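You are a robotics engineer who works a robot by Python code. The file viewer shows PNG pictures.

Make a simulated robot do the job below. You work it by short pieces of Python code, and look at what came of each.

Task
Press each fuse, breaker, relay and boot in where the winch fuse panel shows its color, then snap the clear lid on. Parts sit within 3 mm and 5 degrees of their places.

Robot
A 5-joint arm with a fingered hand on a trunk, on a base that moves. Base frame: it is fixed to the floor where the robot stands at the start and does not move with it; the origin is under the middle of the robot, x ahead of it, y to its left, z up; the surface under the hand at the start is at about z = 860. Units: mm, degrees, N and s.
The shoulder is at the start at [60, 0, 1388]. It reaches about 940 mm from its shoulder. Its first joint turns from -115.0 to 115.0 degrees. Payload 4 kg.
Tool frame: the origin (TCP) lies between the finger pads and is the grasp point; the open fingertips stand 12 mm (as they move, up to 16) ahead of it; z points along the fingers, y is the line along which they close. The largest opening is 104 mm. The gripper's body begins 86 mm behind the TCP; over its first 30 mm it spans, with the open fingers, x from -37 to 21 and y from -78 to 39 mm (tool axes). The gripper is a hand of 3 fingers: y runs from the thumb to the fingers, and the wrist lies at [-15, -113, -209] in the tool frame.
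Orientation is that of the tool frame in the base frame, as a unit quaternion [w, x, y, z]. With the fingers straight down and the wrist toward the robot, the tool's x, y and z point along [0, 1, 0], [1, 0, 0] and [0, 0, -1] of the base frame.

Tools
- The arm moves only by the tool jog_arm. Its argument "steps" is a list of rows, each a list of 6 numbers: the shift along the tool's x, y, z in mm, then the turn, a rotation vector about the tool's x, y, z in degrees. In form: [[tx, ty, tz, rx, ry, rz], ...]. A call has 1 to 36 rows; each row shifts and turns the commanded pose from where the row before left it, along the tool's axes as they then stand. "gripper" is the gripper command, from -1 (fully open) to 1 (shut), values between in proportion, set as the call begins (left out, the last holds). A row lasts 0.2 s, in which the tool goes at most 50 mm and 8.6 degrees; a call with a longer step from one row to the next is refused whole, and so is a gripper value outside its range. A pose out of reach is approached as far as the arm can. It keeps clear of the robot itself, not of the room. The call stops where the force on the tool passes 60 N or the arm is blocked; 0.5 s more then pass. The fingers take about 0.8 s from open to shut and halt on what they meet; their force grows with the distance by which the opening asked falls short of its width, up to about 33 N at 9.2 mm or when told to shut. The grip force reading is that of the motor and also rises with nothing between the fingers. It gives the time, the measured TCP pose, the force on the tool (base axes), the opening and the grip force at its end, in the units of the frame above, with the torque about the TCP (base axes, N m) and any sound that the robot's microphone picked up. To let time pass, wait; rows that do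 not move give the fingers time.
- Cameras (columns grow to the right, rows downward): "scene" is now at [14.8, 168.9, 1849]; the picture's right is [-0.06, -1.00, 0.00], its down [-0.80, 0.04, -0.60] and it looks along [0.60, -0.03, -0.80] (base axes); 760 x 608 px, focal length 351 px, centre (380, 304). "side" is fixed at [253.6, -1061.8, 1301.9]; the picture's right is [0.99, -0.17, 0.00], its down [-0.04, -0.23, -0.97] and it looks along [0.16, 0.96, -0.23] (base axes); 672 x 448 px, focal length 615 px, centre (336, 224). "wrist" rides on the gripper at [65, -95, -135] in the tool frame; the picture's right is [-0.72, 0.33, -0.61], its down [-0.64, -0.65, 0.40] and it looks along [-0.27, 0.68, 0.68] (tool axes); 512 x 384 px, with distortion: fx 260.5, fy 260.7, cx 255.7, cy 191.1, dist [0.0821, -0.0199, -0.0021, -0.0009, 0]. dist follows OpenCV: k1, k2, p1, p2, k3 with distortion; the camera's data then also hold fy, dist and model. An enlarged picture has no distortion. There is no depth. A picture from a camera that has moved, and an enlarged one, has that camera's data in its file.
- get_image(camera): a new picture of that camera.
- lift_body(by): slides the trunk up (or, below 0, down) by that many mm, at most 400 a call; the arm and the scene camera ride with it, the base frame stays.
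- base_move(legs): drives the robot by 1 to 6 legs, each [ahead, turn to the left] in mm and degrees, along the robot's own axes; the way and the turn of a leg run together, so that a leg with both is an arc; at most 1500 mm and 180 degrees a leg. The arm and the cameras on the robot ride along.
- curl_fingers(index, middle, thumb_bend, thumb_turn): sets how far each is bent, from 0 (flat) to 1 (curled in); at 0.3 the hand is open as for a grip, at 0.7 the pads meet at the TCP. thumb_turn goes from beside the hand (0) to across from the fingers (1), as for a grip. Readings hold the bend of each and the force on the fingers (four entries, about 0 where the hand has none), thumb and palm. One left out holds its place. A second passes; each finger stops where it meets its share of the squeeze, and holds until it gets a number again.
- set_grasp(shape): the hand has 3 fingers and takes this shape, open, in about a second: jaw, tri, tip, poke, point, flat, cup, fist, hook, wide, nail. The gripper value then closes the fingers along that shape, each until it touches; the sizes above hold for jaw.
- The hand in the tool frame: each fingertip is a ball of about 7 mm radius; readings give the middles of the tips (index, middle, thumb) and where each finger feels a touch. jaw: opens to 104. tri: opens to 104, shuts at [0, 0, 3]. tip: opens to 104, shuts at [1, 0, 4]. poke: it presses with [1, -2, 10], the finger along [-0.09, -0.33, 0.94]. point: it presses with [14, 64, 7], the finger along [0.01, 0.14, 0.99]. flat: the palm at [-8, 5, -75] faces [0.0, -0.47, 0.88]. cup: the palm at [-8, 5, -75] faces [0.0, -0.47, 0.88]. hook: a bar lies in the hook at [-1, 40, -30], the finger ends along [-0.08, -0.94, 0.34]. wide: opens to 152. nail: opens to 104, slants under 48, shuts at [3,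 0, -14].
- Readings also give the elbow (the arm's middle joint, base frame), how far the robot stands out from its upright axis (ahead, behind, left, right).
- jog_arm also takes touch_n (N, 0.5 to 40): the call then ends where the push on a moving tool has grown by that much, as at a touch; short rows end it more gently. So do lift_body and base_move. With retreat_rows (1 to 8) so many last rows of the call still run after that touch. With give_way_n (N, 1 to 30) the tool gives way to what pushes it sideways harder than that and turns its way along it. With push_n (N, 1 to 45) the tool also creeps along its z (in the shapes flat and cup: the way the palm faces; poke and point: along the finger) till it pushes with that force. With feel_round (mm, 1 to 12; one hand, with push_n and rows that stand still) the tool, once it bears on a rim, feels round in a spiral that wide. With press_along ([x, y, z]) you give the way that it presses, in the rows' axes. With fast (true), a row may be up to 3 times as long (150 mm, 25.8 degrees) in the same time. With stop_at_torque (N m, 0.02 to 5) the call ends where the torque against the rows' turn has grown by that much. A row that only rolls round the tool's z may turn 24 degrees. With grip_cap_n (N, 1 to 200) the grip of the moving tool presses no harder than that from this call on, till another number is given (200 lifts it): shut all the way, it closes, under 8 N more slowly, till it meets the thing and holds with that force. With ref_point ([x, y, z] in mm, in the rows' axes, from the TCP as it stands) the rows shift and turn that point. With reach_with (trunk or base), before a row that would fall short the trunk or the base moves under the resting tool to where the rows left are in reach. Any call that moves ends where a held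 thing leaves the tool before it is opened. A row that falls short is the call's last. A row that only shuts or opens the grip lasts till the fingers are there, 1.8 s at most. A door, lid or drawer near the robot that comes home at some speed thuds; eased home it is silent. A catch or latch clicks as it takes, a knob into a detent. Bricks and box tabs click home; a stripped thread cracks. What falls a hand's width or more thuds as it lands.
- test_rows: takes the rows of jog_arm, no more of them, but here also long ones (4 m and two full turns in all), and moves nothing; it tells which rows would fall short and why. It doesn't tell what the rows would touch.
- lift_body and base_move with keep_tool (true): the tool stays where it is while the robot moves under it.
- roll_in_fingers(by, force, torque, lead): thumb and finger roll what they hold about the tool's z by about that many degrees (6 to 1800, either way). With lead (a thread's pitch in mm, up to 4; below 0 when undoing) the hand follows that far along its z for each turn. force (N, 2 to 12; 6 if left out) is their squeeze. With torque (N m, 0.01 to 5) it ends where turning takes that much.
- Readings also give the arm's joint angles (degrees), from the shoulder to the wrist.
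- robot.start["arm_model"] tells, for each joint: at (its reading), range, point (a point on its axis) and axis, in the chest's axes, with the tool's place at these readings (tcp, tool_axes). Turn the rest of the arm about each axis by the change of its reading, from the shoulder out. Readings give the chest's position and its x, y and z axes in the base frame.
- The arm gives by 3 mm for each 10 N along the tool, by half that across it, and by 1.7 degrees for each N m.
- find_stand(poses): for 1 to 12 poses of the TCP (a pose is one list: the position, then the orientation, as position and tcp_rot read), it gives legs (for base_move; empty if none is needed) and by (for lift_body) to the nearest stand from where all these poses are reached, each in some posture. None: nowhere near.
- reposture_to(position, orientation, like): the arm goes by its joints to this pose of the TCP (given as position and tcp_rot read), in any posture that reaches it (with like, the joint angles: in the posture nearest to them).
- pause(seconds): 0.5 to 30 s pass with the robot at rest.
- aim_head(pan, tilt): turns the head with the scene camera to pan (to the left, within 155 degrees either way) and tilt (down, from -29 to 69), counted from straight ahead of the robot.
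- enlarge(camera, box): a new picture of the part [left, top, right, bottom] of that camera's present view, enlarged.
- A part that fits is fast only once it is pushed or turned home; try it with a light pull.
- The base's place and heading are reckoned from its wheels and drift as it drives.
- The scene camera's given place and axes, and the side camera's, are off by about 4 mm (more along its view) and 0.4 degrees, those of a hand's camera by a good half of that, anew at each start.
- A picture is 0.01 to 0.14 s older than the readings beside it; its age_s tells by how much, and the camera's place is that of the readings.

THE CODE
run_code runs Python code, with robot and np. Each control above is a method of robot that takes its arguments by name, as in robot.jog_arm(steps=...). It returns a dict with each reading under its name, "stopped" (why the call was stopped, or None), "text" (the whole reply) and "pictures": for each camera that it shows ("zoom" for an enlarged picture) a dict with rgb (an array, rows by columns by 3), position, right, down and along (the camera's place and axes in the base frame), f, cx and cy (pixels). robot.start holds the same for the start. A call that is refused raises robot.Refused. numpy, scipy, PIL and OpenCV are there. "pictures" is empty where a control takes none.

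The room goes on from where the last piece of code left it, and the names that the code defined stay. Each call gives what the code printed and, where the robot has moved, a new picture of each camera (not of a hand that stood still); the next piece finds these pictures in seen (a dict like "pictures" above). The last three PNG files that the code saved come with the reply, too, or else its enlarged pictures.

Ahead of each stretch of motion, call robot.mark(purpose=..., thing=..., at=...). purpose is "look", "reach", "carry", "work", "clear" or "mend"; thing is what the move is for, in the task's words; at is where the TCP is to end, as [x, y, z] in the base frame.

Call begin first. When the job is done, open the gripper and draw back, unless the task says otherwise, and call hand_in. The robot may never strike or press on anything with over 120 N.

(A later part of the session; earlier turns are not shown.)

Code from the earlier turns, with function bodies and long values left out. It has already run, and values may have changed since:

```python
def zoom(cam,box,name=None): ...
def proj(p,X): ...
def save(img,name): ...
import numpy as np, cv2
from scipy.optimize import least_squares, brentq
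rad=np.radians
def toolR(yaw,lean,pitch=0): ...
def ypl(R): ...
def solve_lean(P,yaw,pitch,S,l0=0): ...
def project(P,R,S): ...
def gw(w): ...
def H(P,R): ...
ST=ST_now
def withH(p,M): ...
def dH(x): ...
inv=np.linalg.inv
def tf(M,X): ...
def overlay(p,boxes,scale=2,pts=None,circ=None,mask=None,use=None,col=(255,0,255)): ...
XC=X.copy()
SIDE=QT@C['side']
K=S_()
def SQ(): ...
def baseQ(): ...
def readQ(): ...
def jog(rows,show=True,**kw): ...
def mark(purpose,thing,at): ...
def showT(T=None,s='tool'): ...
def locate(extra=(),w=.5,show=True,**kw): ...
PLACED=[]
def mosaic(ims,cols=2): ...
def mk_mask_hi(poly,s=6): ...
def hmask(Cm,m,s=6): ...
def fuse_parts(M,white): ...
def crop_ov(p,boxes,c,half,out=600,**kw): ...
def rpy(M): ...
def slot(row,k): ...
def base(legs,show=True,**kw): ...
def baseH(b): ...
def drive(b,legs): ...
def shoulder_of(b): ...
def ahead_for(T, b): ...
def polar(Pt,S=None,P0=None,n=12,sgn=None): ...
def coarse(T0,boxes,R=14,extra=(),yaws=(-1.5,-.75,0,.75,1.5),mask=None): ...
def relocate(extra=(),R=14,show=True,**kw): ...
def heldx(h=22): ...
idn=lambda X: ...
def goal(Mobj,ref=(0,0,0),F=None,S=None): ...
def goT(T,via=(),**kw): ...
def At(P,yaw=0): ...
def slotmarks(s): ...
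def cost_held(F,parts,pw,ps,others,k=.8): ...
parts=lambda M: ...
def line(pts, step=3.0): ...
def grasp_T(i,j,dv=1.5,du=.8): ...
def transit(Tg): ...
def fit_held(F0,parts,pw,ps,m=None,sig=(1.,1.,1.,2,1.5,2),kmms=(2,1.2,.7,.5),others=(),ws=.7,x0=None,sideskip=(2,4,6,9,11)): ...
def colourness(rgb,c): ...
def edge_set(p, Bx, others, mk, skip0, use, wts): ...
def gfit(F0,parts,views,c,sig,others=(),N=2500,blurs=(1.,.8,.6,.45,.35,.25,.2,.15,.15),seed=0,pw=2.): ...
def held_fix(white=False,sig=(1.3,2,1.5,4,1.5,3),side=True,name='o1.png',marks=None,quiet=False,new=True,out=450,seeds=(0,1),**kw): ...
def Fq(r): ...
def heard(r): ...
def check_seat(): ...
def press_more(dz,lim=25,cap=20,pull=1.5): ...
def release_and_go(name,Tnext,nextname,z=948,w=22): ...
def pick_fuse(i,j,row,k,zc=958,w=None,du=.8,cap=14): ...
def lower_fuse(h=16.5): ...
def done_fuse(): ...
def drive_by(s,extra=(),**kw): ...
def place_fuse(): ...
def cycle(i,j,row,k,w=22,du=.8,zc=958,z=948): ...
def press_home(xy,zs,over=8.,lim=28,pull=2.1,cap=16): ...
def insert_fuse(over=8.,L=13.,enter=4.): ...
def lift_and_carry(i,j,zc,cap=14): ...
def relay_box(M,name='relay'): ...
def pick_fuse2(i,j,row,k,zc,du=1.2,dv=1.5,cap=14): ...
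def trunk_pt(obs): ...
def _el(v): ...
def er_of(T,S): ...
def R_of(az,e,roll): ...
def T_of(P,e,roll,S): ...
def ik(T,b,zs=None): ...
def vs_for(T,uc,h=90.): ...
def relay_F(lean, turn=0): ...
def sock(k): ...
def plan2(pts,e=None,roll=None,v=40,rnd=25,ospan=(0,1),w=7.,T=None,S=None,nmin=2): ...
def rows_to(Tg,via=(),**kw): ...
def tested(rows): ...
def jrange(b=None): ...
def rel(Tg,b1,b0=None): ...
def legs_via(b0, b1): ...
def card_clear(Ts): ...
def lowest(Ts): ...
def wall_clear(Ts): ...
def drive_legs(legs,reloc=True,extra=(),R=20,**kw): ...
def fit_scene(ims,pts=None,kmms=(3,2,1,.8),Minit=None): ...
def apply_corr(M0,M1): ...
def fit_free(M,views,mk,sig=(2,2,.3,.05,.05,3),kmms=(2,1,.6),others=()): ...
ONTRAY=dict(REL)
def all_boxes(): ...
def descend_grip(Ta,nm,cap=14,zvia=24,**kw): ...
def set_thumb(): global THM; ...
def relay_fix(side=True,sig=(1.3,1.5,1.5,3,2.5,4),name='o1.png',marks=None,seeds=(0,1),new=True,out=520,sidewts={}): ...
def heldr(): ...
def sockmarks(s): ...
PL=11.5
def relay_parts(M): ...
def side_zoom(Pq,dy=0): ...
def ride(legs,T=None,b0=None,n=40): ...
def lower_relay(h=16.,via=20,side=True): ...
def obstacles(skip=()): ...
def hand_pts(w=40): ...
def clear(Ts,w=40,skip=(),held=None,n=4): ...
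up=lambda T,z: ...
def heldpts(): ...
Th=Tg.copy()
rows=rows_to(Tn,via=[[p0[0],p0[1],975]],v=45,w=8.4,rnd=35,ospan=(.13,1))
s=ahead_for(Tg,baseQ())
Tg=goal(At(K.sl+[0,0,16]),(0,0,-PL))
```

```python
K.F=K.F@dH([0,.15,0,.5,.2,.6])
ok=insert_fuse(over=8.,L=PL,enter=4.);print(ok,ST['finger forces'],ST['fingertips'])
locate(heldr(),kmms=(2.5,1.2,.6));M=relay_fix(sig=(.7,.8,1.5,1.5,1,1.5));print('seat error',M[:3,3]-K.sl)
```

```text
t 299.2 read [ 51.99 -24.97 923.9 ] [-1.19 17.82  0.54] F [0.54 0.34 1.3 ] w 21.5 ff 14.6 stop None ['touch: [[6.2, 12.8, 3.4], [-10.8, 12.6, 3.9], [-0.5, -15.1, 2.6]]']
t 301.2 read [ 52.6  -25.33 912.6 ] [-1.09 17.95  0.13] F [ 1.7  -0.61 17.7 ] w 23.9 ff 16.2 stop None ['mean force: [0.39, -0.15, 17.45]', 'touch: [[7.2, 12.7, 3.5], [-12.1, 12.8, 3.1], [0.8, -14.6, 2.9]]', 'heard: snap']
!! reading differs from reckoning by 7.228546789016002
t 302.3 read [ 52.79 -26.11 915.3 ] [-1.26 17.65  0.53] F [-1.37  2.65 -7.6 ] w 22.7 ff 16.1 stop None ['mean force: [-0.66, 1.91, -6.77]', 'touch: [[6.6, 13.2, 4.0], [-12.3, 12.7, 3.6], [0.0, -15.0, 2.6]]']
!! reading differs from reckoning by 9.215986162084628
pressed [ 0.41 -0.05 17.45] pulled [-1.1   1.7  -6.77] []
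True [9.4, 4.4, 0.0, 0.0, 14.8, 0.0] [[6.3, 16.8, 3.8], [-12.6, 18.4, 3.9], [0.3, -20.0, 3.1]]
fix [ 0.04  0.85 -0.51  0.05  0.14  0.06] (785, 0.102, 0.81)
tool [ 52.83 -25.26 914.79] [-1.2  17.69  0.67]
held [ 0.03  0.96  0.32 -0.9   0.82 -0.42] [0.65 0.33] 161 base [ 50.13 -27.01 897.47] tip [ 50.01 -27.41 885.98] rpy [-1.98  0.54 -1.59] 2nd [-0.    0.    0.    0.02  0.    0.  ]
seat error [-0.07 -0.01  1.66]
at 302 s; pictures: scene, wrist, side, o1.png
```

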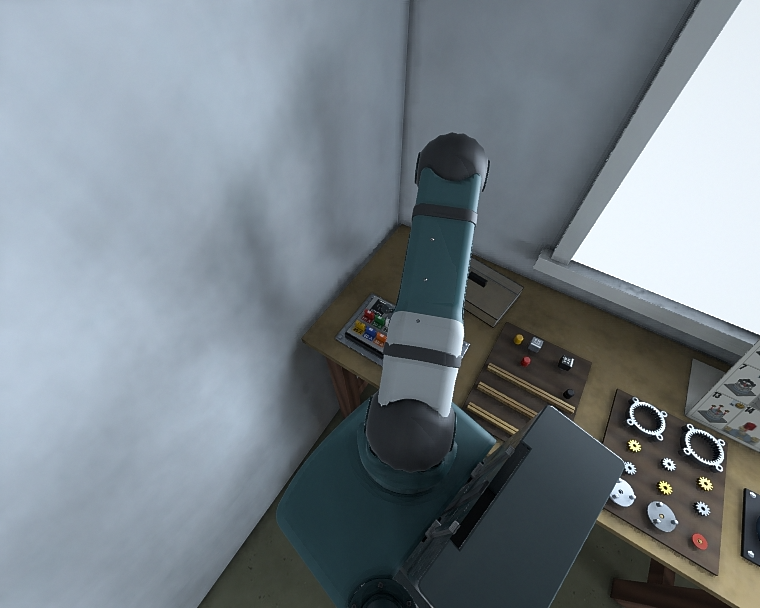

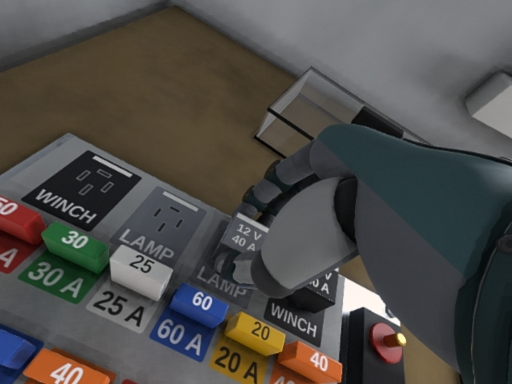

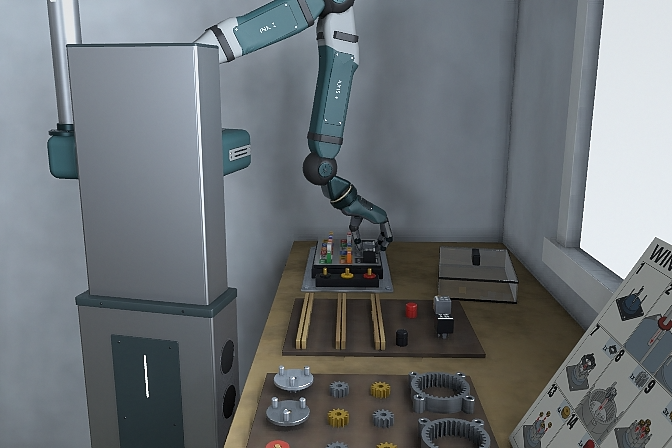

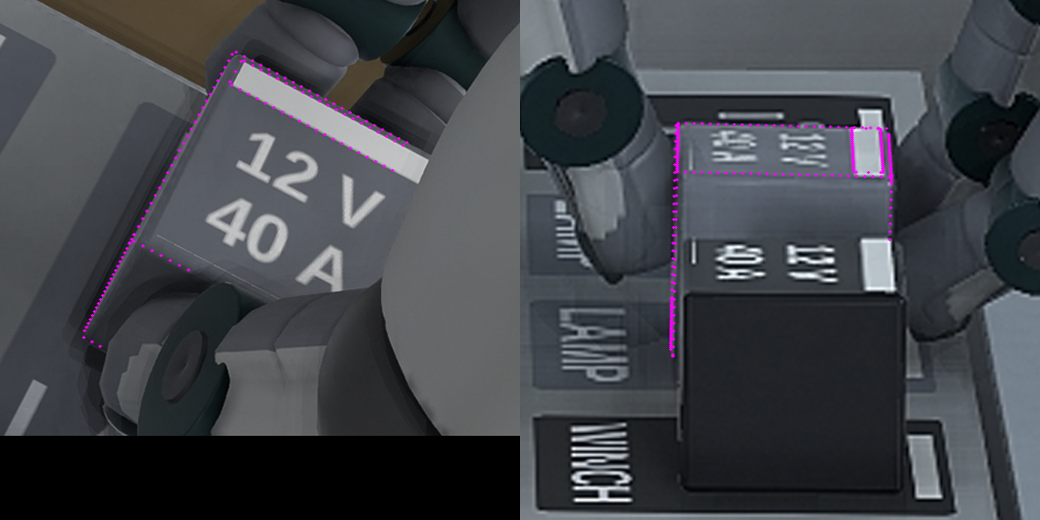

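```python
def stripe_z(ps,k,show=None):
    # middle of the white stripe in the side picture against where it should be
    s=sock(k);c=s+[11.25,0,25];q=proj(ps,c)[0];sc=ps['f']/((c-ps['position'])@ps['along'])
    im=ps['rgb'].astype(float).min(2);x0,x1,y0,y1=int(q[0]-3.2*sc),int(q[0]+3.2*sc),int(q[1]-6.2*sc),int(q[1]+5*sc)
    sub=im[y0:y1,x0:x1];col=sub[:,int(2.2*sc):int(4.2*sc)].mean(1)
    return q,sc,y0,np.round(col).astype(int)
ps=withH(side_zoom(np.array([50,-54,915.])),SIDE)
for k in(3,2):
    q,sc_,y0,col=stripe_z(ps,k);s=sock(k)
    print(k,'expected rows',proj(ps,s+[11.25,12.7,25])[0],proj(ps,s+[11.25,-12.7,25])[0],'px/mm',sc_,'y0',y0);print(col)
save(crop_ov(ps,all_boxes()+[relay_box(At(sock(2)),'placed')],np.array([50,-54,915.]),30,800),'o1.png')
```

```text
3 expected rows [367.27 219.6 ] [369.98 237.75] px/mm 2.6400205976809676 y0 212
[ 65  64  64  50  92 200 183 182 187 188 188 187 188 188 188 187 187 187 186 186 187 227  35  10  27  35  38  29  32]
2 expected rows [361.81 183.05] [364.33 199.91] px/mm 2.544421497310755 y0 175
[145 137 129 117 134 182 172 172 173 173 173 174 172 176 182 182 182 181 180 187 167  81  98  95 110  83  91  86  87]
at 302 s; pictures: o1.png
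```

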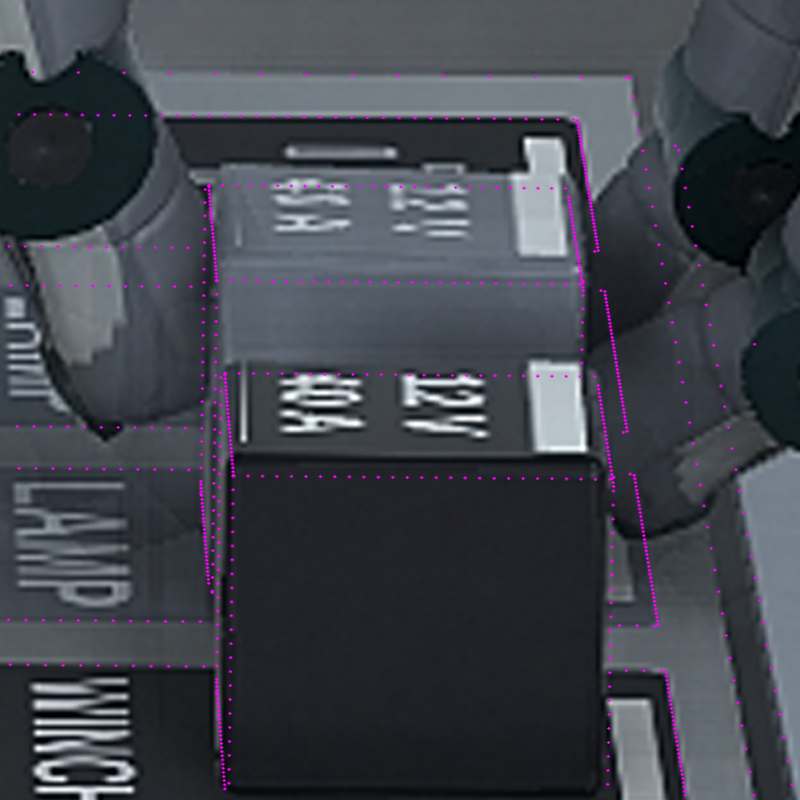

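```python
PLACED.append(relay_box(At(K.sl),'placed'))
b=baseQ();print(b,SQ())
for lean in [-20,-22,-24,-25,-26,-27,-28,-30]:
    F=relay_F(lean,90);Ta=ONTRAY['blackB']@inv(F);Tb=At(sock(0))@inv(F)
    sa=ahead_for(Ta,b);o=[]
    for uc,h in((-305,90),(-292,78)):
        bb=vs_for(Tb,uc,h);o.append((np.round(bb).tolist(),np.round(ik(Tb,bb)).tolist()))
    print(lean,'pick',round(sa),np.round(ik(Ta,drive(b,[[sa,0]])),1),'place',o)
F=relay_F(-25,90);Ta=ONTRAY['blackB']@inv(F);Tb=At(sock(0))@inv(F);showT(Ta);showT(Tb)
print(clear([up(Ta,z) for z in range(0,40,3)],41,skip=('blackB',)));print(clear([up(Tb,z) for z in range(0,40,3)],34),wall_clear([Tb]))
print(tf(inv(F),ST['fingertips']))
```

```text
[-328.63 -258.15   78.11] [-316.27 -199.43 1303.68]
-20 pick -44 [ 98.8  59.3 112.  -32.7 -31.2 450.    0. ] place [([-305.0, -741.0, 90.0], [24.0, 98.0, 12.0, 28.0, -31.0, 737.0, 0.0]), ([-292.0, -684.0, 78.0], [12.0, 86.0, 40.0, 13.0, -31.0, 678.0, 0.0])]
-22 pick -23 [100.8  59.6 111.7 -33.6 -33.9 451.5   0. ] place [([-305.0, -670.0, 90.0], [26.0, 84.0, 43.0, 11.0, -34.0, 673.0, 0.0]), ([-292.0, -618.0, 78.0], [14.0, 73.0, 68.0, -3.0, -34.0, 619.0, 0.0])]
-24 pick -3 [102.8  60.1 111.3 -34.6 -36.5 453.5   0. ] place [([-305.0, -612.0, 90.0], [28.0, 74.0, 67.0, -4.0, -36.0, 621.0, 0.0]), ([-292.0, -563.0, 78.0], [16.0, 67.0, 83.0, -13.0, -36.0, 570.0, 0.0])]
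-25 pick 7 [103.7  60.4 111.  -35.1 -37.8 454.7   0. ] place [([-305.0, -586.0, 90.0], [29.0, 71.0, 74.0, -9.0, -38.0, 599.0, 0.0]), ([-292.0, -539.0, 78.0], [17.0, 65.0, 88.0, -17.0, -38.0, 550.0, 0.0])]
-26 pick 16 [104.6  60.7 110.7 -35.6 -39.  456.    0. ] place [([-305.0, -562.0, 90.0], [30.0, 68.0, 80.0, -13.0, -39.0, 578.0, 0.0]), ([-292.0, -517.0, 78.0], [18.0, 64.0, 93.0, -21.0, -39.0, 531.0, -0.0])]
-27 pick 26 [105.5  61.  110.4 -36.1 -40.2 457.4   0. ] place [([-305.0, -540.0, 90.0], [31.0, 67.0, 86.0, -17.0, -40.0, 559.0, 0.0]), ([-292.0, -497.0, 78.0], [19.0, 62.0, 98.0, -25.0, -40.0, 513.0, 0.0])]
-28 pick 35 [106.3  61.3 110.1 -36.6 -41.4 458.8  -0. ] place [([-305.0, -520.0, 90.0], [32.0, 65.0, 90.0, -21.0, -41.0, 542.0, 0.0]), ([-292.0, -478.0, 78.0], [20.0, 61.0, 101.0, -28.0, -41.0, 498.0, 0.0])]
-30 pick 53 [108.   61.9 109.4 -37.6 -43.8 462.    0. ] place [([-305.0, -484.0, 90.0], [34.0, 63.0, 98.0, -27.0, -44.0, 512.0, 0.0]), ([-292.0, -444.0, 78.0], [22.0, 60.0, 108.0, -34.0, -44.0, 470.0, -0.0])]
tool [ 167.06 -434.22  897.66] [  3.7  -24.99  -0.01]
tool [ 47.06  81.8  914.7 ] [ 90. -25.   0.]
[('tray', 14.6), ('black', 31.7), ('greyA', 44.9), ('rack2b', 60.8)]
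[('face', 3.3), ('body', 10.2), ('placed[4, 18]', 20.7), ('placed[4, 54]', 23.5)] 94.19999999999999
[[ -7.24  17.6   12.79]
 [  9.93  19.2   20.68]
 [ -2.1  -19.2   15.96]]
at 302 s; pictures: none, as the robot has not moved
```

```python
lean=-24.3;F=relay_F(lean,90);Ta=ONTRAY['blackB']@inv(F);print(ahead_for(Ta,baseQ()))
Th=up(Ta,26);Th=H(Th[:3,3],project(Th[:3,3],Th[:3,:3],SQ()))
p0=K.T[:3,3].copy();Tc=up(K.T,3.2)
rows=rows_to(Th,via=[[p0[0],p0[1],968],[Th[0,3]-8,Th[1,3]+15,960]],v=45,w=8.,rnd=28,ospan=(.08,.92),T=Tc);print(len(rows));print(jrange());print(clear(K.poses[2:],34,n=6))
for T in K.poses: print(np.round(T[:3,3]),end=' ')
print(tested(rows))
```

```text
-0.049461931227391655
13
[[ 57.06  44.15 113.63 -49.63 -36.87 304.04   0.  ]
 [103.05  55.95 140.7  -32.54  28.31 442.52   0.  ]]
[('blackB', 7.3), ('placed[50, -27]', 24.8), ('placed[50, -81]', 30.0), ('placed[4, -18]', 32.3), ('placed[4, -54]', 33.6), ('placed[4, 18]', 36.4)]
[ 53. -25. 918.] [ 53. -25. 933.] [ 54. -31. 961.] [ 65. -72. 967.] [  77. -114.  966.] [  88. -156.  965.] [ 100. -199.  964.] [ 111. -241.  964.] [ 123. -284.  963.] [ 134. -326.  962.] [ 145. -368.  961.] [ 157. -410.  957.] [ 164. -429.  937.] [ 167. -434.  924.] every row is in reach
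at 302 s; pictures: scene, wrist, side
```

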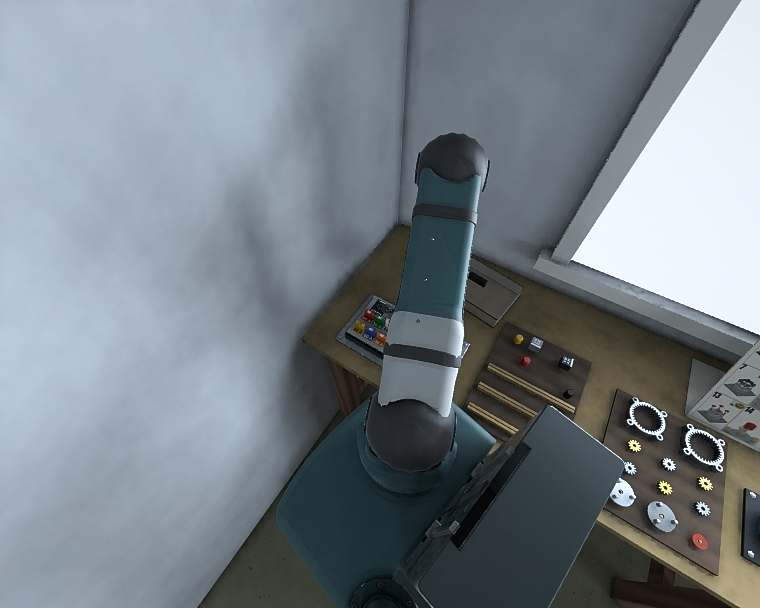

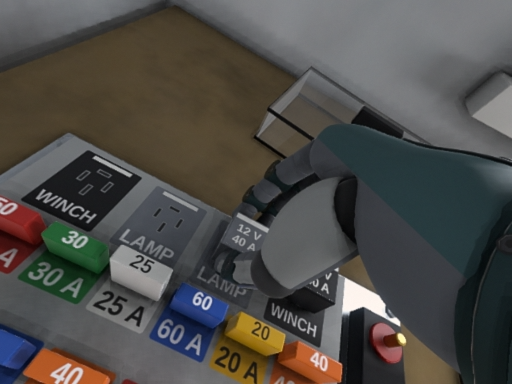

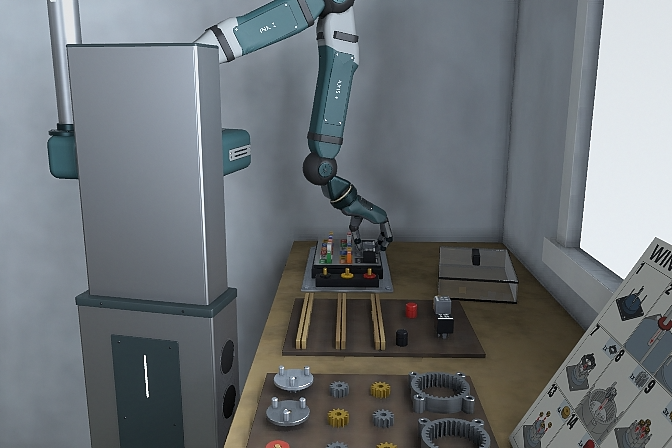

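```python
Th=up(Th,4)
rows=rows_to(Th,via=[[p0[0],p0[1],968],[Th[0,3]-8,Th[1,3]+15,962]],v=42,w=8.,rnd=28,ospan=(.08,.92),T=Tc)
mark('reach','black relay',Th[:3,3]);K.T=Tc
jog([[0]*6]*2+rows,gripper=gw(35));K.T=readQ()
locate(kmms=(4,2.5,1.2,.6),w=1.)
pw=withH(zoom('wrist',[150,180,310,300]),K.T@XC);ps=withH(side_zoom(np.array([166,-437,910.])),SIDE)
save(mosaic([crop_ov(pw,all_boxes(),tf(ONTRAY['blackB'],[0,0,20])[0],45,560),crop_ov(ps,all_boxes(),tf(ONTRAY['blackB'],[0,0,30])[0],55,560)]),'o1.png')
y,l,p=ypl(Ta[:3,:3]);print('lean needed',solve_lean(Ta[:3,3],y,0,SQ(),l),ik(Ta,baseQ()))
```

```text
t 307.4 read [ 166.37 -433.67  926.9 ] [  3.78 -24.18  -0.07] F [-0.1  -0.44 -0.2 ] w 35.6 ff 0.0 stop None []
fix [ 0.26 -0.02 -0.63 -0.11 -0.2  -0.26] (228, 0.162, 0.65)
tool [ 166.63 -433.7   926.27] [  3.52 -24.3   -0.27]
lean needed -24.50130757252237 [103.06  60.24 111.22 -34.75 -37.08 453.78   0.2 ]
at 307 s; pictures: scene, wrist, side, o1.png
```

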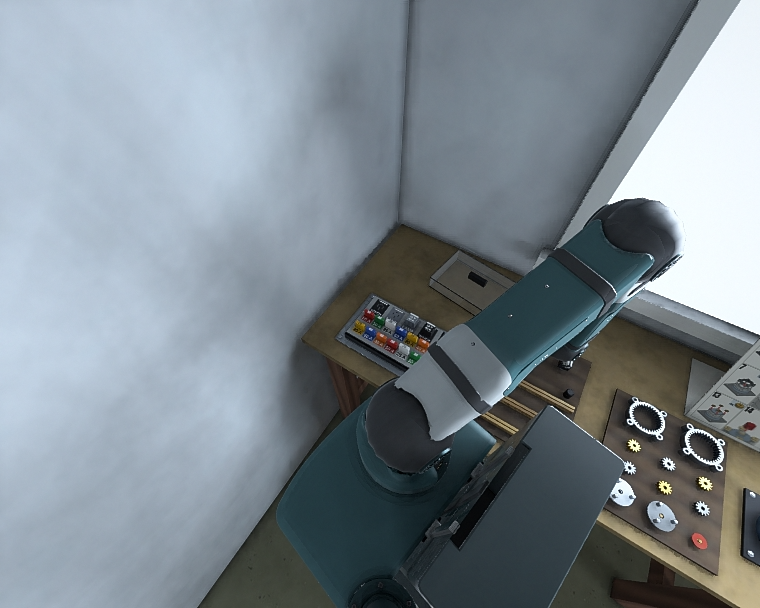

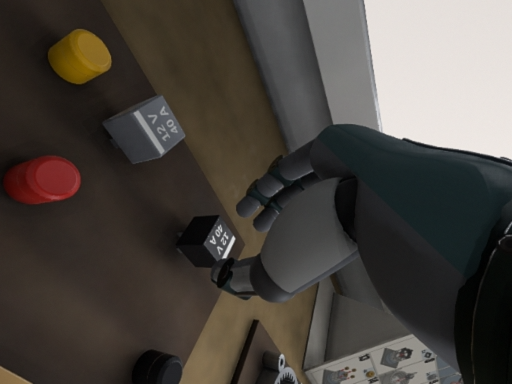

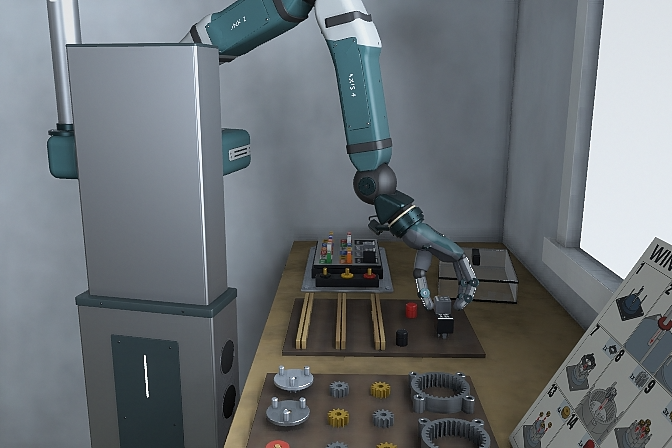

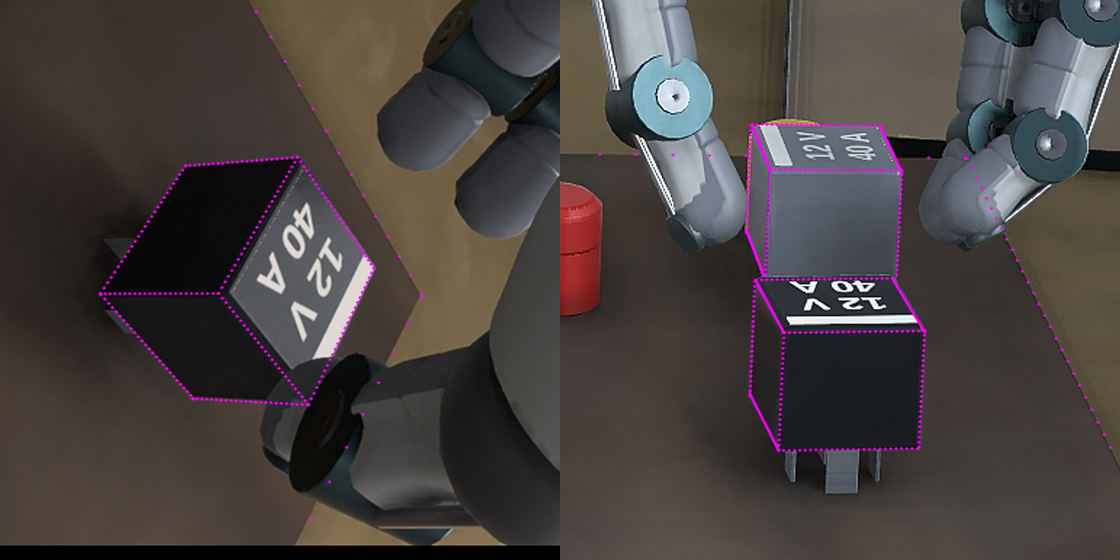

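```python
res=fit_free(ONTRAY['blackB'],[pw,ps],lambda M:[relay_box(M,'held')],others=[relay_box(ONTRAY['greyA'],'loose')]);print(res[0][:3,3],rpy(res[0]),res[1:])
BOOTV=[withH(zoom('wrist',bx),K.T@XC) for bx in([20,10,140,100],[0,135,120,225],[100,294,220,384])]
Mg=res[0];Mg=At([Mg[0,3],Mg[1,3],879.],(rpy(Mg)[2]-86.3)/2)
Ta=Mg@inv(relay_F(-24.4,90));showT(Ta)
descend_grip(Ta,'black relay',zvia=22,gripper=gw(41))
K.nm='black relay';K.c='k';K.sl=sock(0);ONTRAY.pop('blackB');K.F=inv(K.T)@Mg
M=relay_fix(side=True,sig=(1.5,1.5,1,2,2,3));print('F ypl',np.round(ypl(inv(K.F)[:3,:3]),2),inv(K.F)[:3,3])
```

```text
[ 166.55 -437.52  878.77] [  0.02  -0.   -86.45] (array([ 0.12,  0.08,  0.  ,  0.01,  0.01, -0.15]), np.float64(0.10768432852925627))
tool [ 167.15 -434.36  898.02] [  3.63 -24.4   -0.  ]
ik [102.98  60.23 111.24 -34.82 -37.05 453.7    0.  ]
t 308.7 read [ 168.47 -434.08  898.6 ] [  3.46 -24.23  -0.17] F [ 0.31 -0.44  0.1 ] w 41.2 ff 0.0 stop None []
t 310.2 read [ 168.44 -433.98  898.6 ] [  3.46 -24.23  -0.17] F [-1.28  0.62 -0.4 ] w 25.5 ff 13.4 stop None ['mean force: [-0.02, -0.09, 0.04]', 'touch: [[6.7, 12.9, 4.2], [-11.1, 13.2, 2.5], [0.0, -14.5, 2.0]]']
[8.0, 4.0, 0.0, 0.1, 12.1, 0.0] [[6.0, 18.3, 4.2], [-10.3, 18.3, 3.0], [0.2, -19.8, 2.3]]
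held [ 1.04 -1.17  0.93 -0.37  1.78  1.95] [0.56 0.32] 204 base [ 165.3  -438.11  879.94] tip [ 165.2  -437.76  868.45] rpy [  1.04   1.7  -84.42] 2nd [-0.01 -0.   -0.    0.   -0.   -0.01]
F ypl [ 88.12 -26.15  -0.43] [-4.11  2.1  17.97]
at 310 s; pictures: scene, wrist, side, o1.png
```

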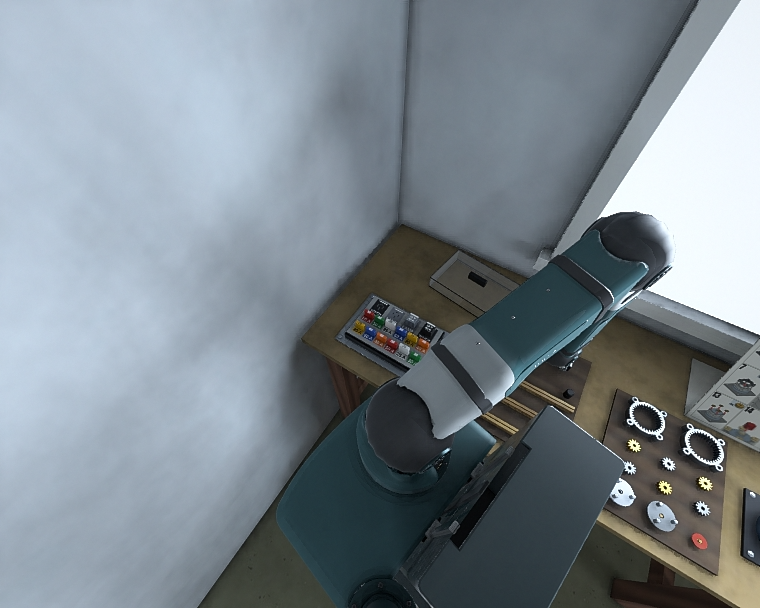

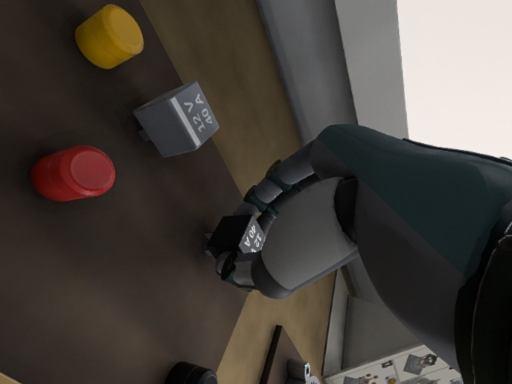

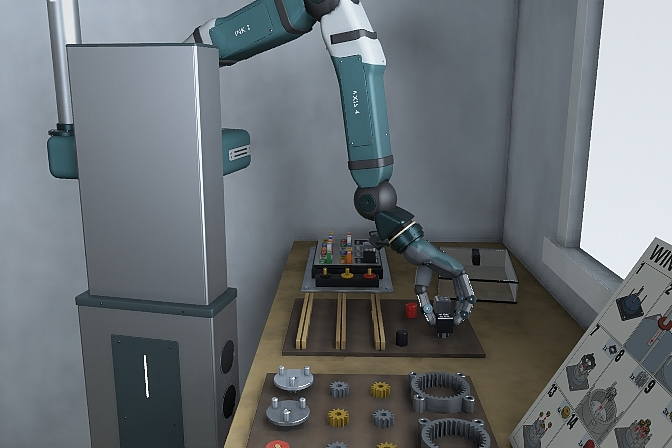

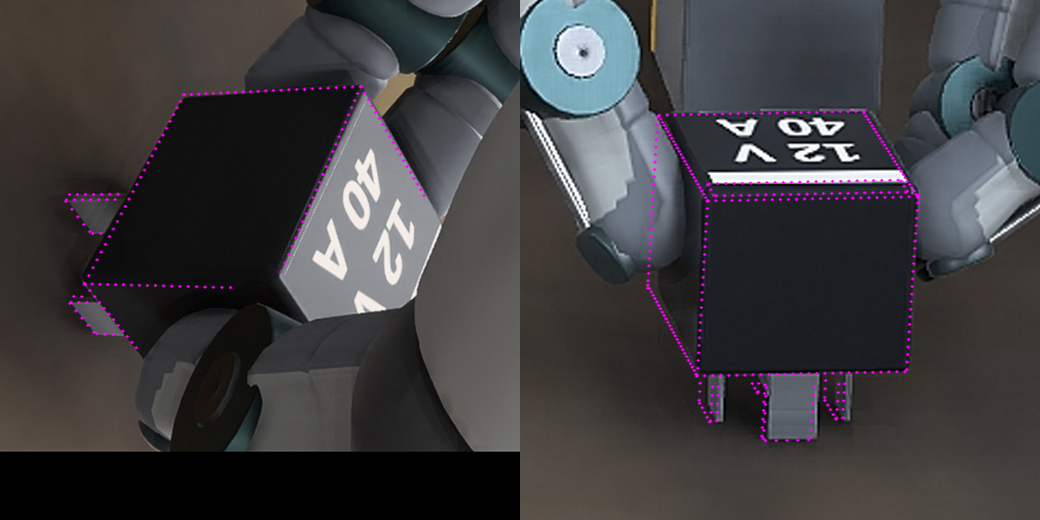

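```python
p0=K.T[:3,3].copy();Tb=At(K.sl)@inv(relay_F(-24.4,90));mark('carry',K.nm,up(Tb,16)[:3,3])
rows=plan2([[p0[0],p0[1],962],[112,-335,972]],v=36,rnd=30);print(len(rows),jrange(),clear(K.poses[1:],24,held=heldpts()),clear(K.poses[3:],24,held=heldpts()))
jog(rows);print(ST['finger forces'],ST['fingertips'])
locate(heldr(),kmms=(2.5,1.2,.6));K.F=inv(H([167.15,-434.36,898.02],toolR(3.63,-24.4)))@Mg
M=relay_fix(side=True,sig=(1.5,1.5,1,2,2,3),out=700);print('F ypl',np.round(ypl(inv(K.F)[:3,:3]),2),inv(K.F)[:3,3])
```

```text
7 [[ 94.47  44.08 111.26 -41.13 -37.06 341.82   0.  ]
 [102.99  60.23 133.7  -31.53 -37.06 453.63   0.  ]] [('tray', 10.9), ('black', 41.3), ('greyA', 43.5), ('red', 48.3)] [('greyA', 43.5), ('red', 48.3), ('tray', 61.9), ('black', 70.1)]
t 312.2 read [ 113.08 -333.55  972.  ] [ 11.96 -24.24   0.07] F [ 0.32 -0.03  0.7 ] w 24.4 ff 13.8 stop None ['touch: [[6.1, 13.5, 3.8], [-11.5, 12.3, 3.7], [0.6, -14.9, 2.6]]']
[8.3, 4.2, 0.1, 0.0, 12.5, 0.1] [[5.8, 16.9, 4.4], [-10.8, 17.8, 3.4], [0.2, -19.8, 2.3]]
fix [-0.25  0.78  0.06  0.03  0.11 -0.  ] (326, 0.055, 0.82)
tool [ 111.75 -334.22  972.06] [ 12.2  -24.33   0.07]
held [ 0.88 -1.39  0.46 -0.77  1.22  0.69] [0.63 0.46] 266 base [ 110.13 -338.27  953.5 ] tip [ 109.91 -338.05  942.  ] rpy [  0.17   1.65 -77.11] 2nd [-0.   -0.    0.   -0.03 -0.   -0.01]
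F ypl [ 89.32 -25.61  -0.78] [-4.    2.22 18.51]
at 312 s; pictures: scene, wrist, side, o1.png
```

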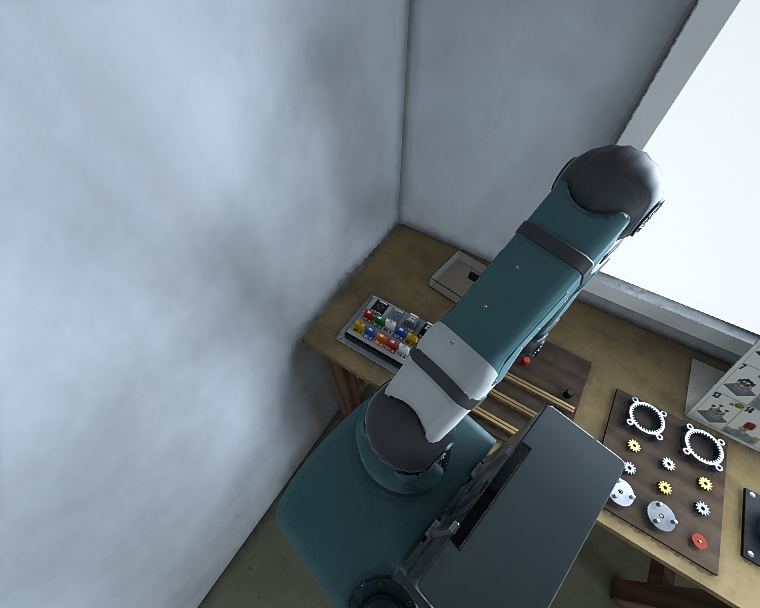

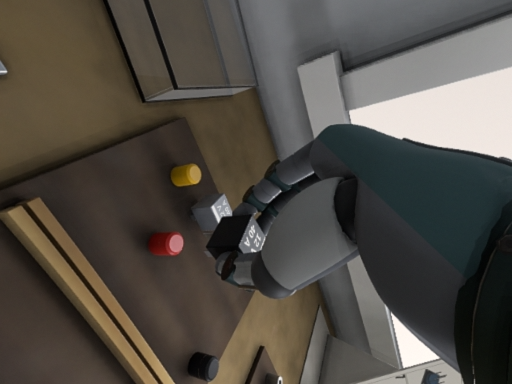

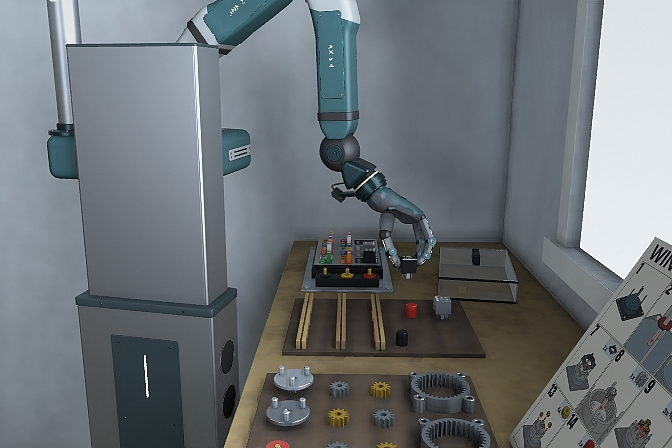

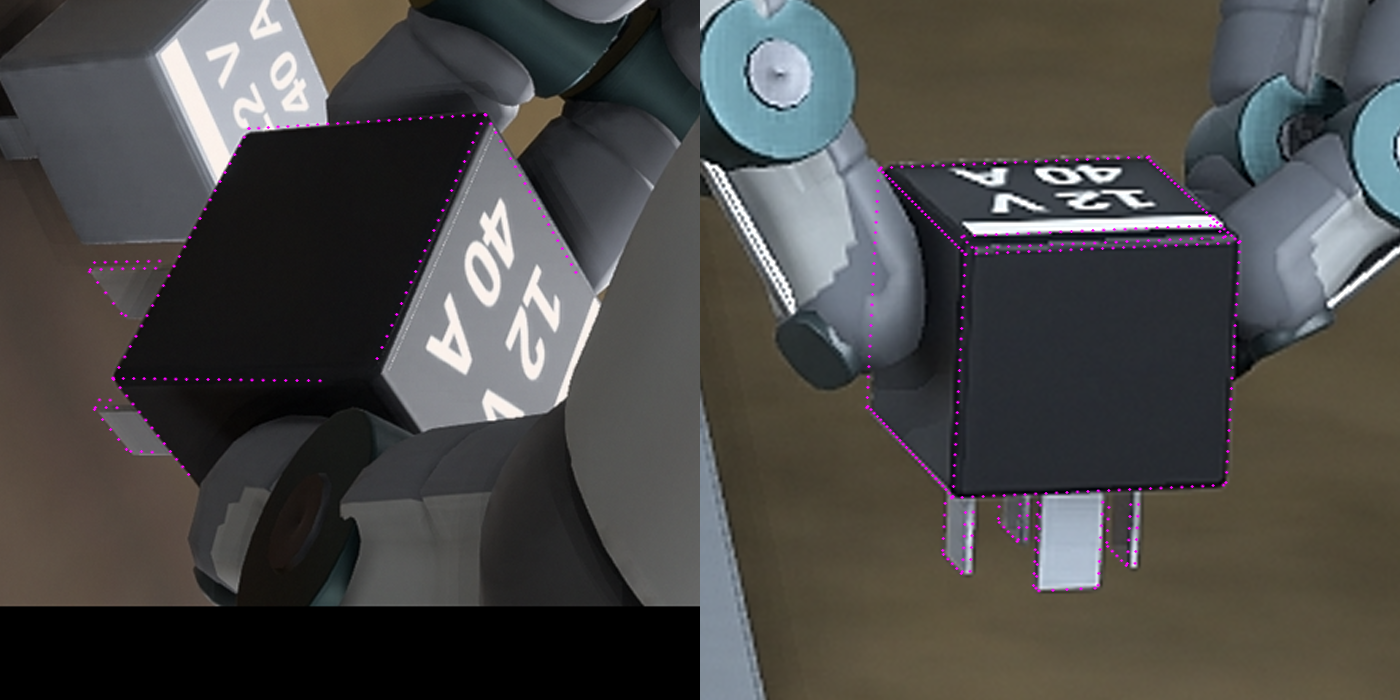

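```python
Tb=At(K.sl)@inv(K.F);b0=baseQ()
for h in(90,91,92,93,94):
    bt=b0.copy();bt[2]=h;s=ahead_for(Tb,drive(bt,[[-300,0]]))-300;b1=drive(bt,[[s,0]])
    colu=max(b1[0]+x*np.cos(rad(h))+130*np.sin(rad(h)) for x in(-155,-40))
    ln=brentq(lambda l:ahead_for(ONTRAY['greyA']@inv(relay_F(l)),b1),5,25);Ta=ONTRAY['greyA']@inv(relay_F(ln));Tc_=At(sock(1))@inv(relay_F(ln));s2=ahead_for(Tc_,b1)
    print(h,round(s),b1,'column',round(colu),np.round(ik(Tb,b1)),'| greyA lean',round(ln,1),np.round(ik(Ta,b1)),round(s2),np.round(drive(b1,[[s2,0]])),np.round(ik(Tc_,drive(b1,[[s2,0]]))))
```

```text
90 -345 [-328.47 -602.6    90.  ] column -198 [ 30.  74.  66.  -5. -38. 622.   0.] | greyA lean 19.5 [  66.  101.   12.  108. -150.  709.    0.] 369 [-328. -234.   90.] [ 66.  56. 132. -49.  30. 351.   0.]
91 -337 [-322.59 -594.27   91.  ] column -190 [ 31.  73.  69.  -7. -38. 613.  -0.] | greyA lean 18.8 [  68.  101.   12.  107. -150.  701.   -0.] 365 [-329. -229.   91.] [ 68.  56. 132. -49.  30. 351.   0.]
92 -329 [-316.99 -586.39   92.  ] column -182 [ 32.  72.  72.  -9. -38. 604.  -0.] | greyA lean 18.3 [  69.   94.   26.  100. -151.  693.    0.] 362 [-330. -224.   92.] [ 69.  55. 132. -48.  29. 350.  -0.]
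93 -322 [-311.63 -578.92   93.  ] column -174 [ 33.  71.  75. -10. -38. 596.   0.] | greyA lean 17.7 [  71.   90.   34.   96. -152.  685.    0.] 360 [-330. -220.   93.] [ 71.  55. 132. -48.  28. 351.  -0.]
94 -315 [-306.5  -571.82   94.  ] column -166 [ 34.  70.  77. -12. -38. 589.   0.] | greyA lean 17.1 [  72.   88.   40.   93. -153.  678.    0.] 358 [-331. -215.   94.] [ 73.  55. 132. -47.  27. 351.   0.]
at 312 s; pictures: none, as the robot has not moved
```

```python
legs=[[0,93-b0[2]],[-322,0]];Ts,b1=ride(legs);print(b1,clear(Ts,24,held=heldpts()),card_clear(Ts),Ts[-1][:3,3])
drive_legs(legs,extra=heldr(),R=20)
print(ahead_for(Tb,baseQ()),rpy(goal(At(K.sl+[0,0,16]),(0,0,-PL))@K.F))
```

```text
[-311.61 -579.25   93.  ] [('greyA', 47.9), ('red', 50.3), ('black', 53.8), ('yellow', 63.7)] 192.3250011671993 [ 133.38 -538.94  972.06]
base [-315.65 -578.34   92.56] None [] []
tool [ 129.72 -542.2   971.8 ] [ 26.77 -24.07   0.05]
coarse (6.27, np.float64(2.5), np.float64(-2.0), 0)
fix [0.76 0.5  0.17 0.04 0.09 0.33] (100, 0.039, 0.94)
tool [ 132.98 -543.7   971.97] [ 27.11 -23.99   0.11]
base [-312.17 -582.43   92.89]
2.5480319592857366 [0.03 0.05 0.05]
at 315 s; pictures: scene, wrist, side, 1058_zoom.png, 1059_zoom.png, 1060_zoom.png
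```

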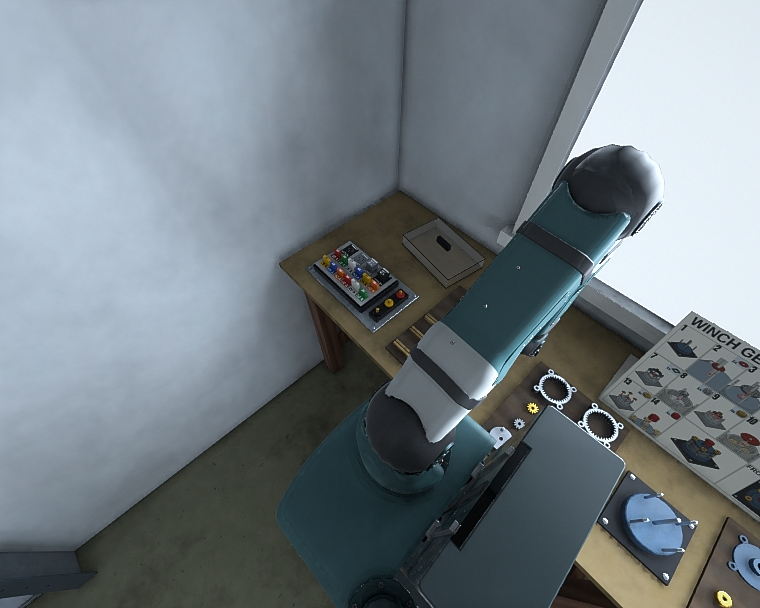

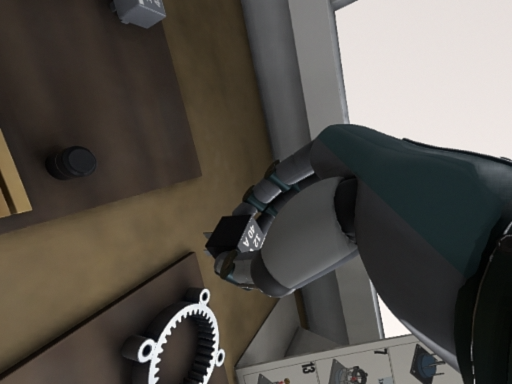

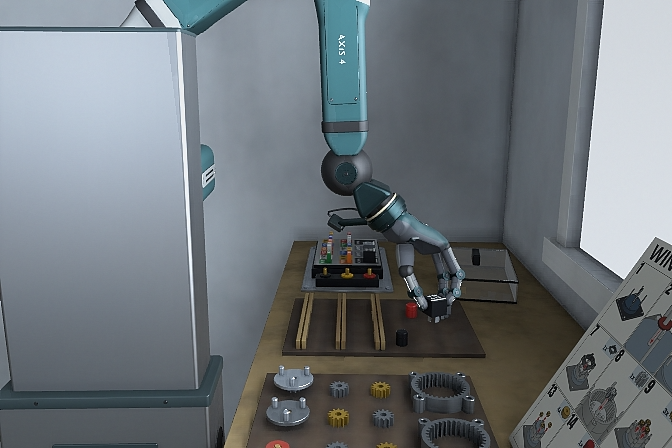

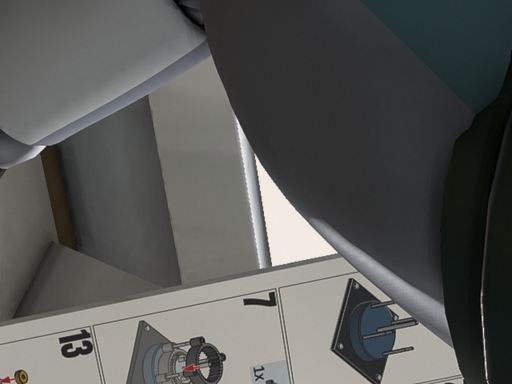

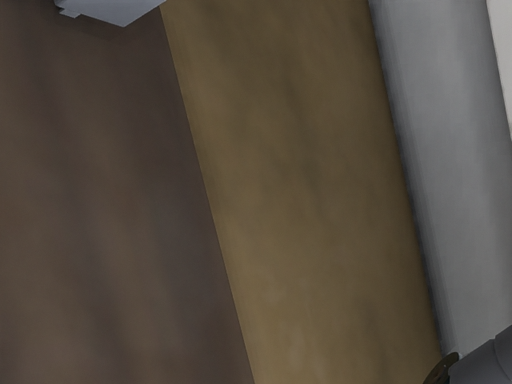

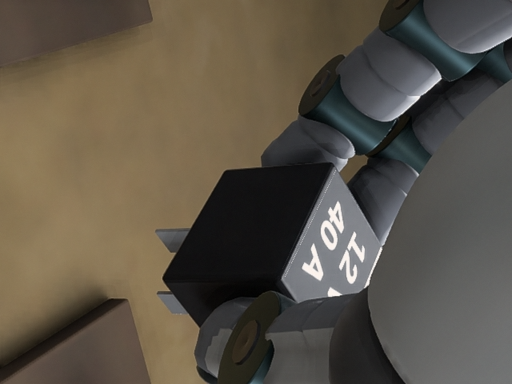

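```python
zs=[zoom('scene',[300,232,426,333]),zoom('scene',[385,200,511,301])]
vs,M0,M1,x=fit_scene(zs);PANV2,LIDV2=vs
save(overlay(vs[0],all_boxes(),scale=1),'o2.png')
Th=goal(At(K.sl+[0,0,40]),(0,0,-PL));p0=K.T[:3,3].copy()
rows=rows_to(Th,via=[[Th[0,3]+8,Th[1,3]-40,978]],v=44,w=8,rnd=30,ospan=(0,.9));print(len(rows),jrange(),clear(K.poses,24,held=heldpts()),wall_clear(K.poses));print(tested(rows))
mark('carry',K.nm,Th[:3,3]);jog(rows);K.T=readQ()
relocate(heldr(),R=8);M=relay_fix(side=True,sig=(1,1,1,1.5,1.5,2),marks=sockmarks(K.sl));print('F ypl',np.round(ypl(inv(K.F)[:3,:3]),2),inv(K.F)[:3,3])
```

```text
scene fix [-0.36  2.99  0.61 -0.05  0.02 -0.14] 1616 0.10190035674112533
17 [[ 32.92  43.67  77.7  -41.84 -37.91 335.15  -0.  ]
 [ 94.44  65.61 134.95  -7.91 -36.75 587.39  -0.  ]] [('placed[50, -81]', 25.0), ('placed[50, -27]', 25.4), ('face', 27.5), ('placed[4, 90]', 29.6)] 92.90261199806713
every row is in reach
t 319.4 read [ 45.18  82.56 952.3 ] [ 89.37 -25.51  -0.96] F [ 0.17  0.15 -0.5 ] w 22.6 ff 14.5 stop None ['touch: [[5.2, 13.1, 3.9], [-11.1, 12.3, 3.5], [-0.5, -16.1, 3.1]]']
coarse (7.76, np.float64(1.0), np.float64(2.5), 0)
fix [-1.07 -0.7   1.1  -0.14 -0.13 -0.11] (525, 0.081, 0.91)
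tool [ 45.11  84.36 953.4 ] [ 89.26 -25.64  -0.82]
held [ 0.31  0.13 -0.17 -0.09 -2.44 -0.49] [0.63 0.5 ] 260 base [ 50.15  82.25 934.74] tip [ 50.65  82.24 923.25] rpy [-0.05 -2.47 -0.55] 2nd [-0.    0.    0.    0.   -0.    0.02]
F ypl [ 89.77 -23.17  -0.85] [-4.25  2.05 18.86]
at 319 s; pictures: scene, wrist, side, o2.png, o1.png
```

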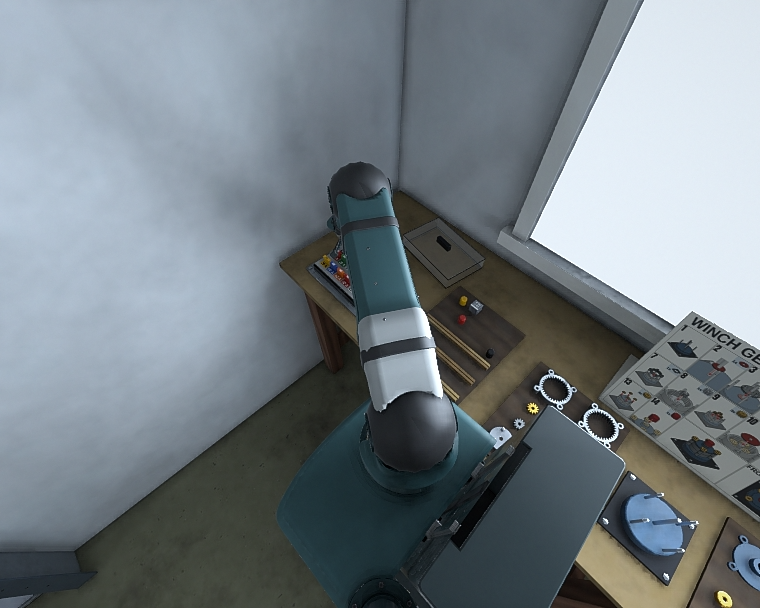

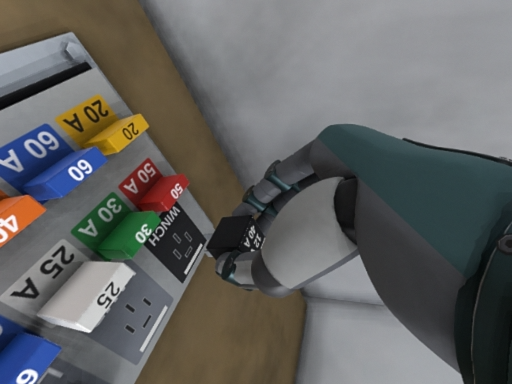

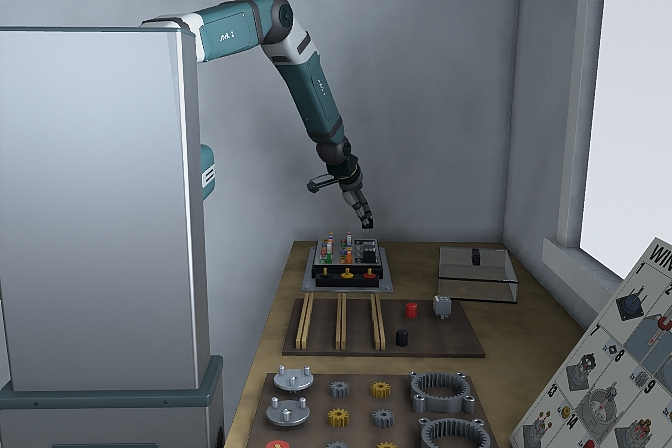

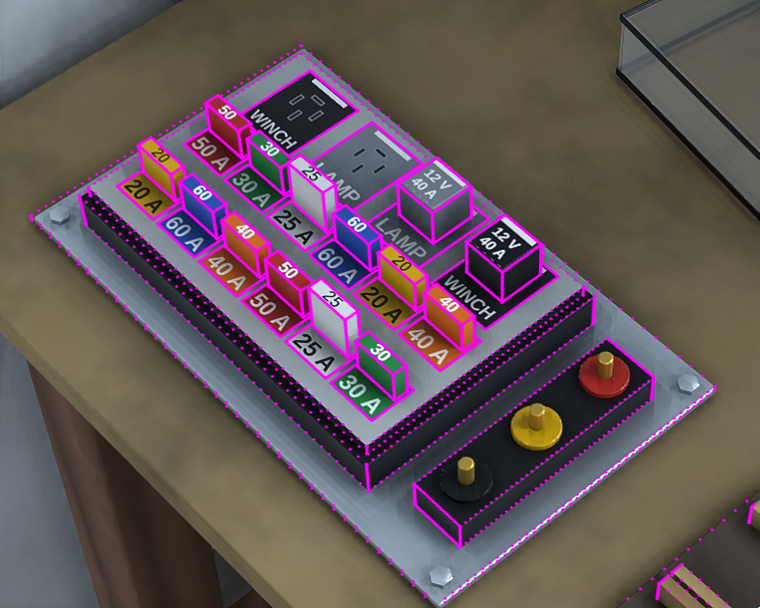

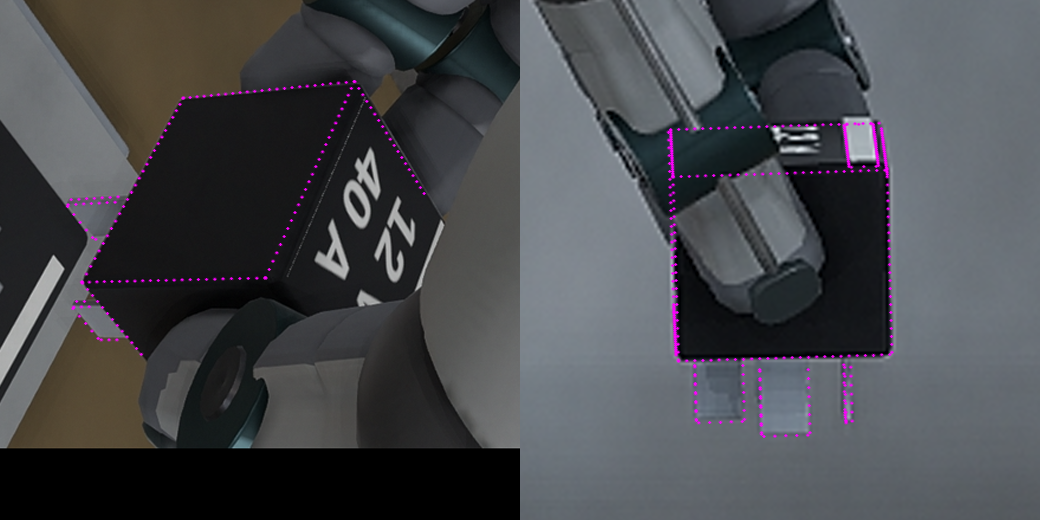

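```python
Tg=goal(At(K.sl+[0,0,16]),(0,0,-PL));print('planned rpy',rpy(Tg@K.F),ahead_for(At(K.sl)@inv(K.F),baseQ()),ik(Tg,baseQ()))
```

```text
planned rpy [-0.74 -1.23 -1.27] -72.57175025780452 [ 32.96  68.92  74.75  -7.11 -36.94 596.9   -0.  ]
at 319 s; pictures: none, as the robot has not moved
```

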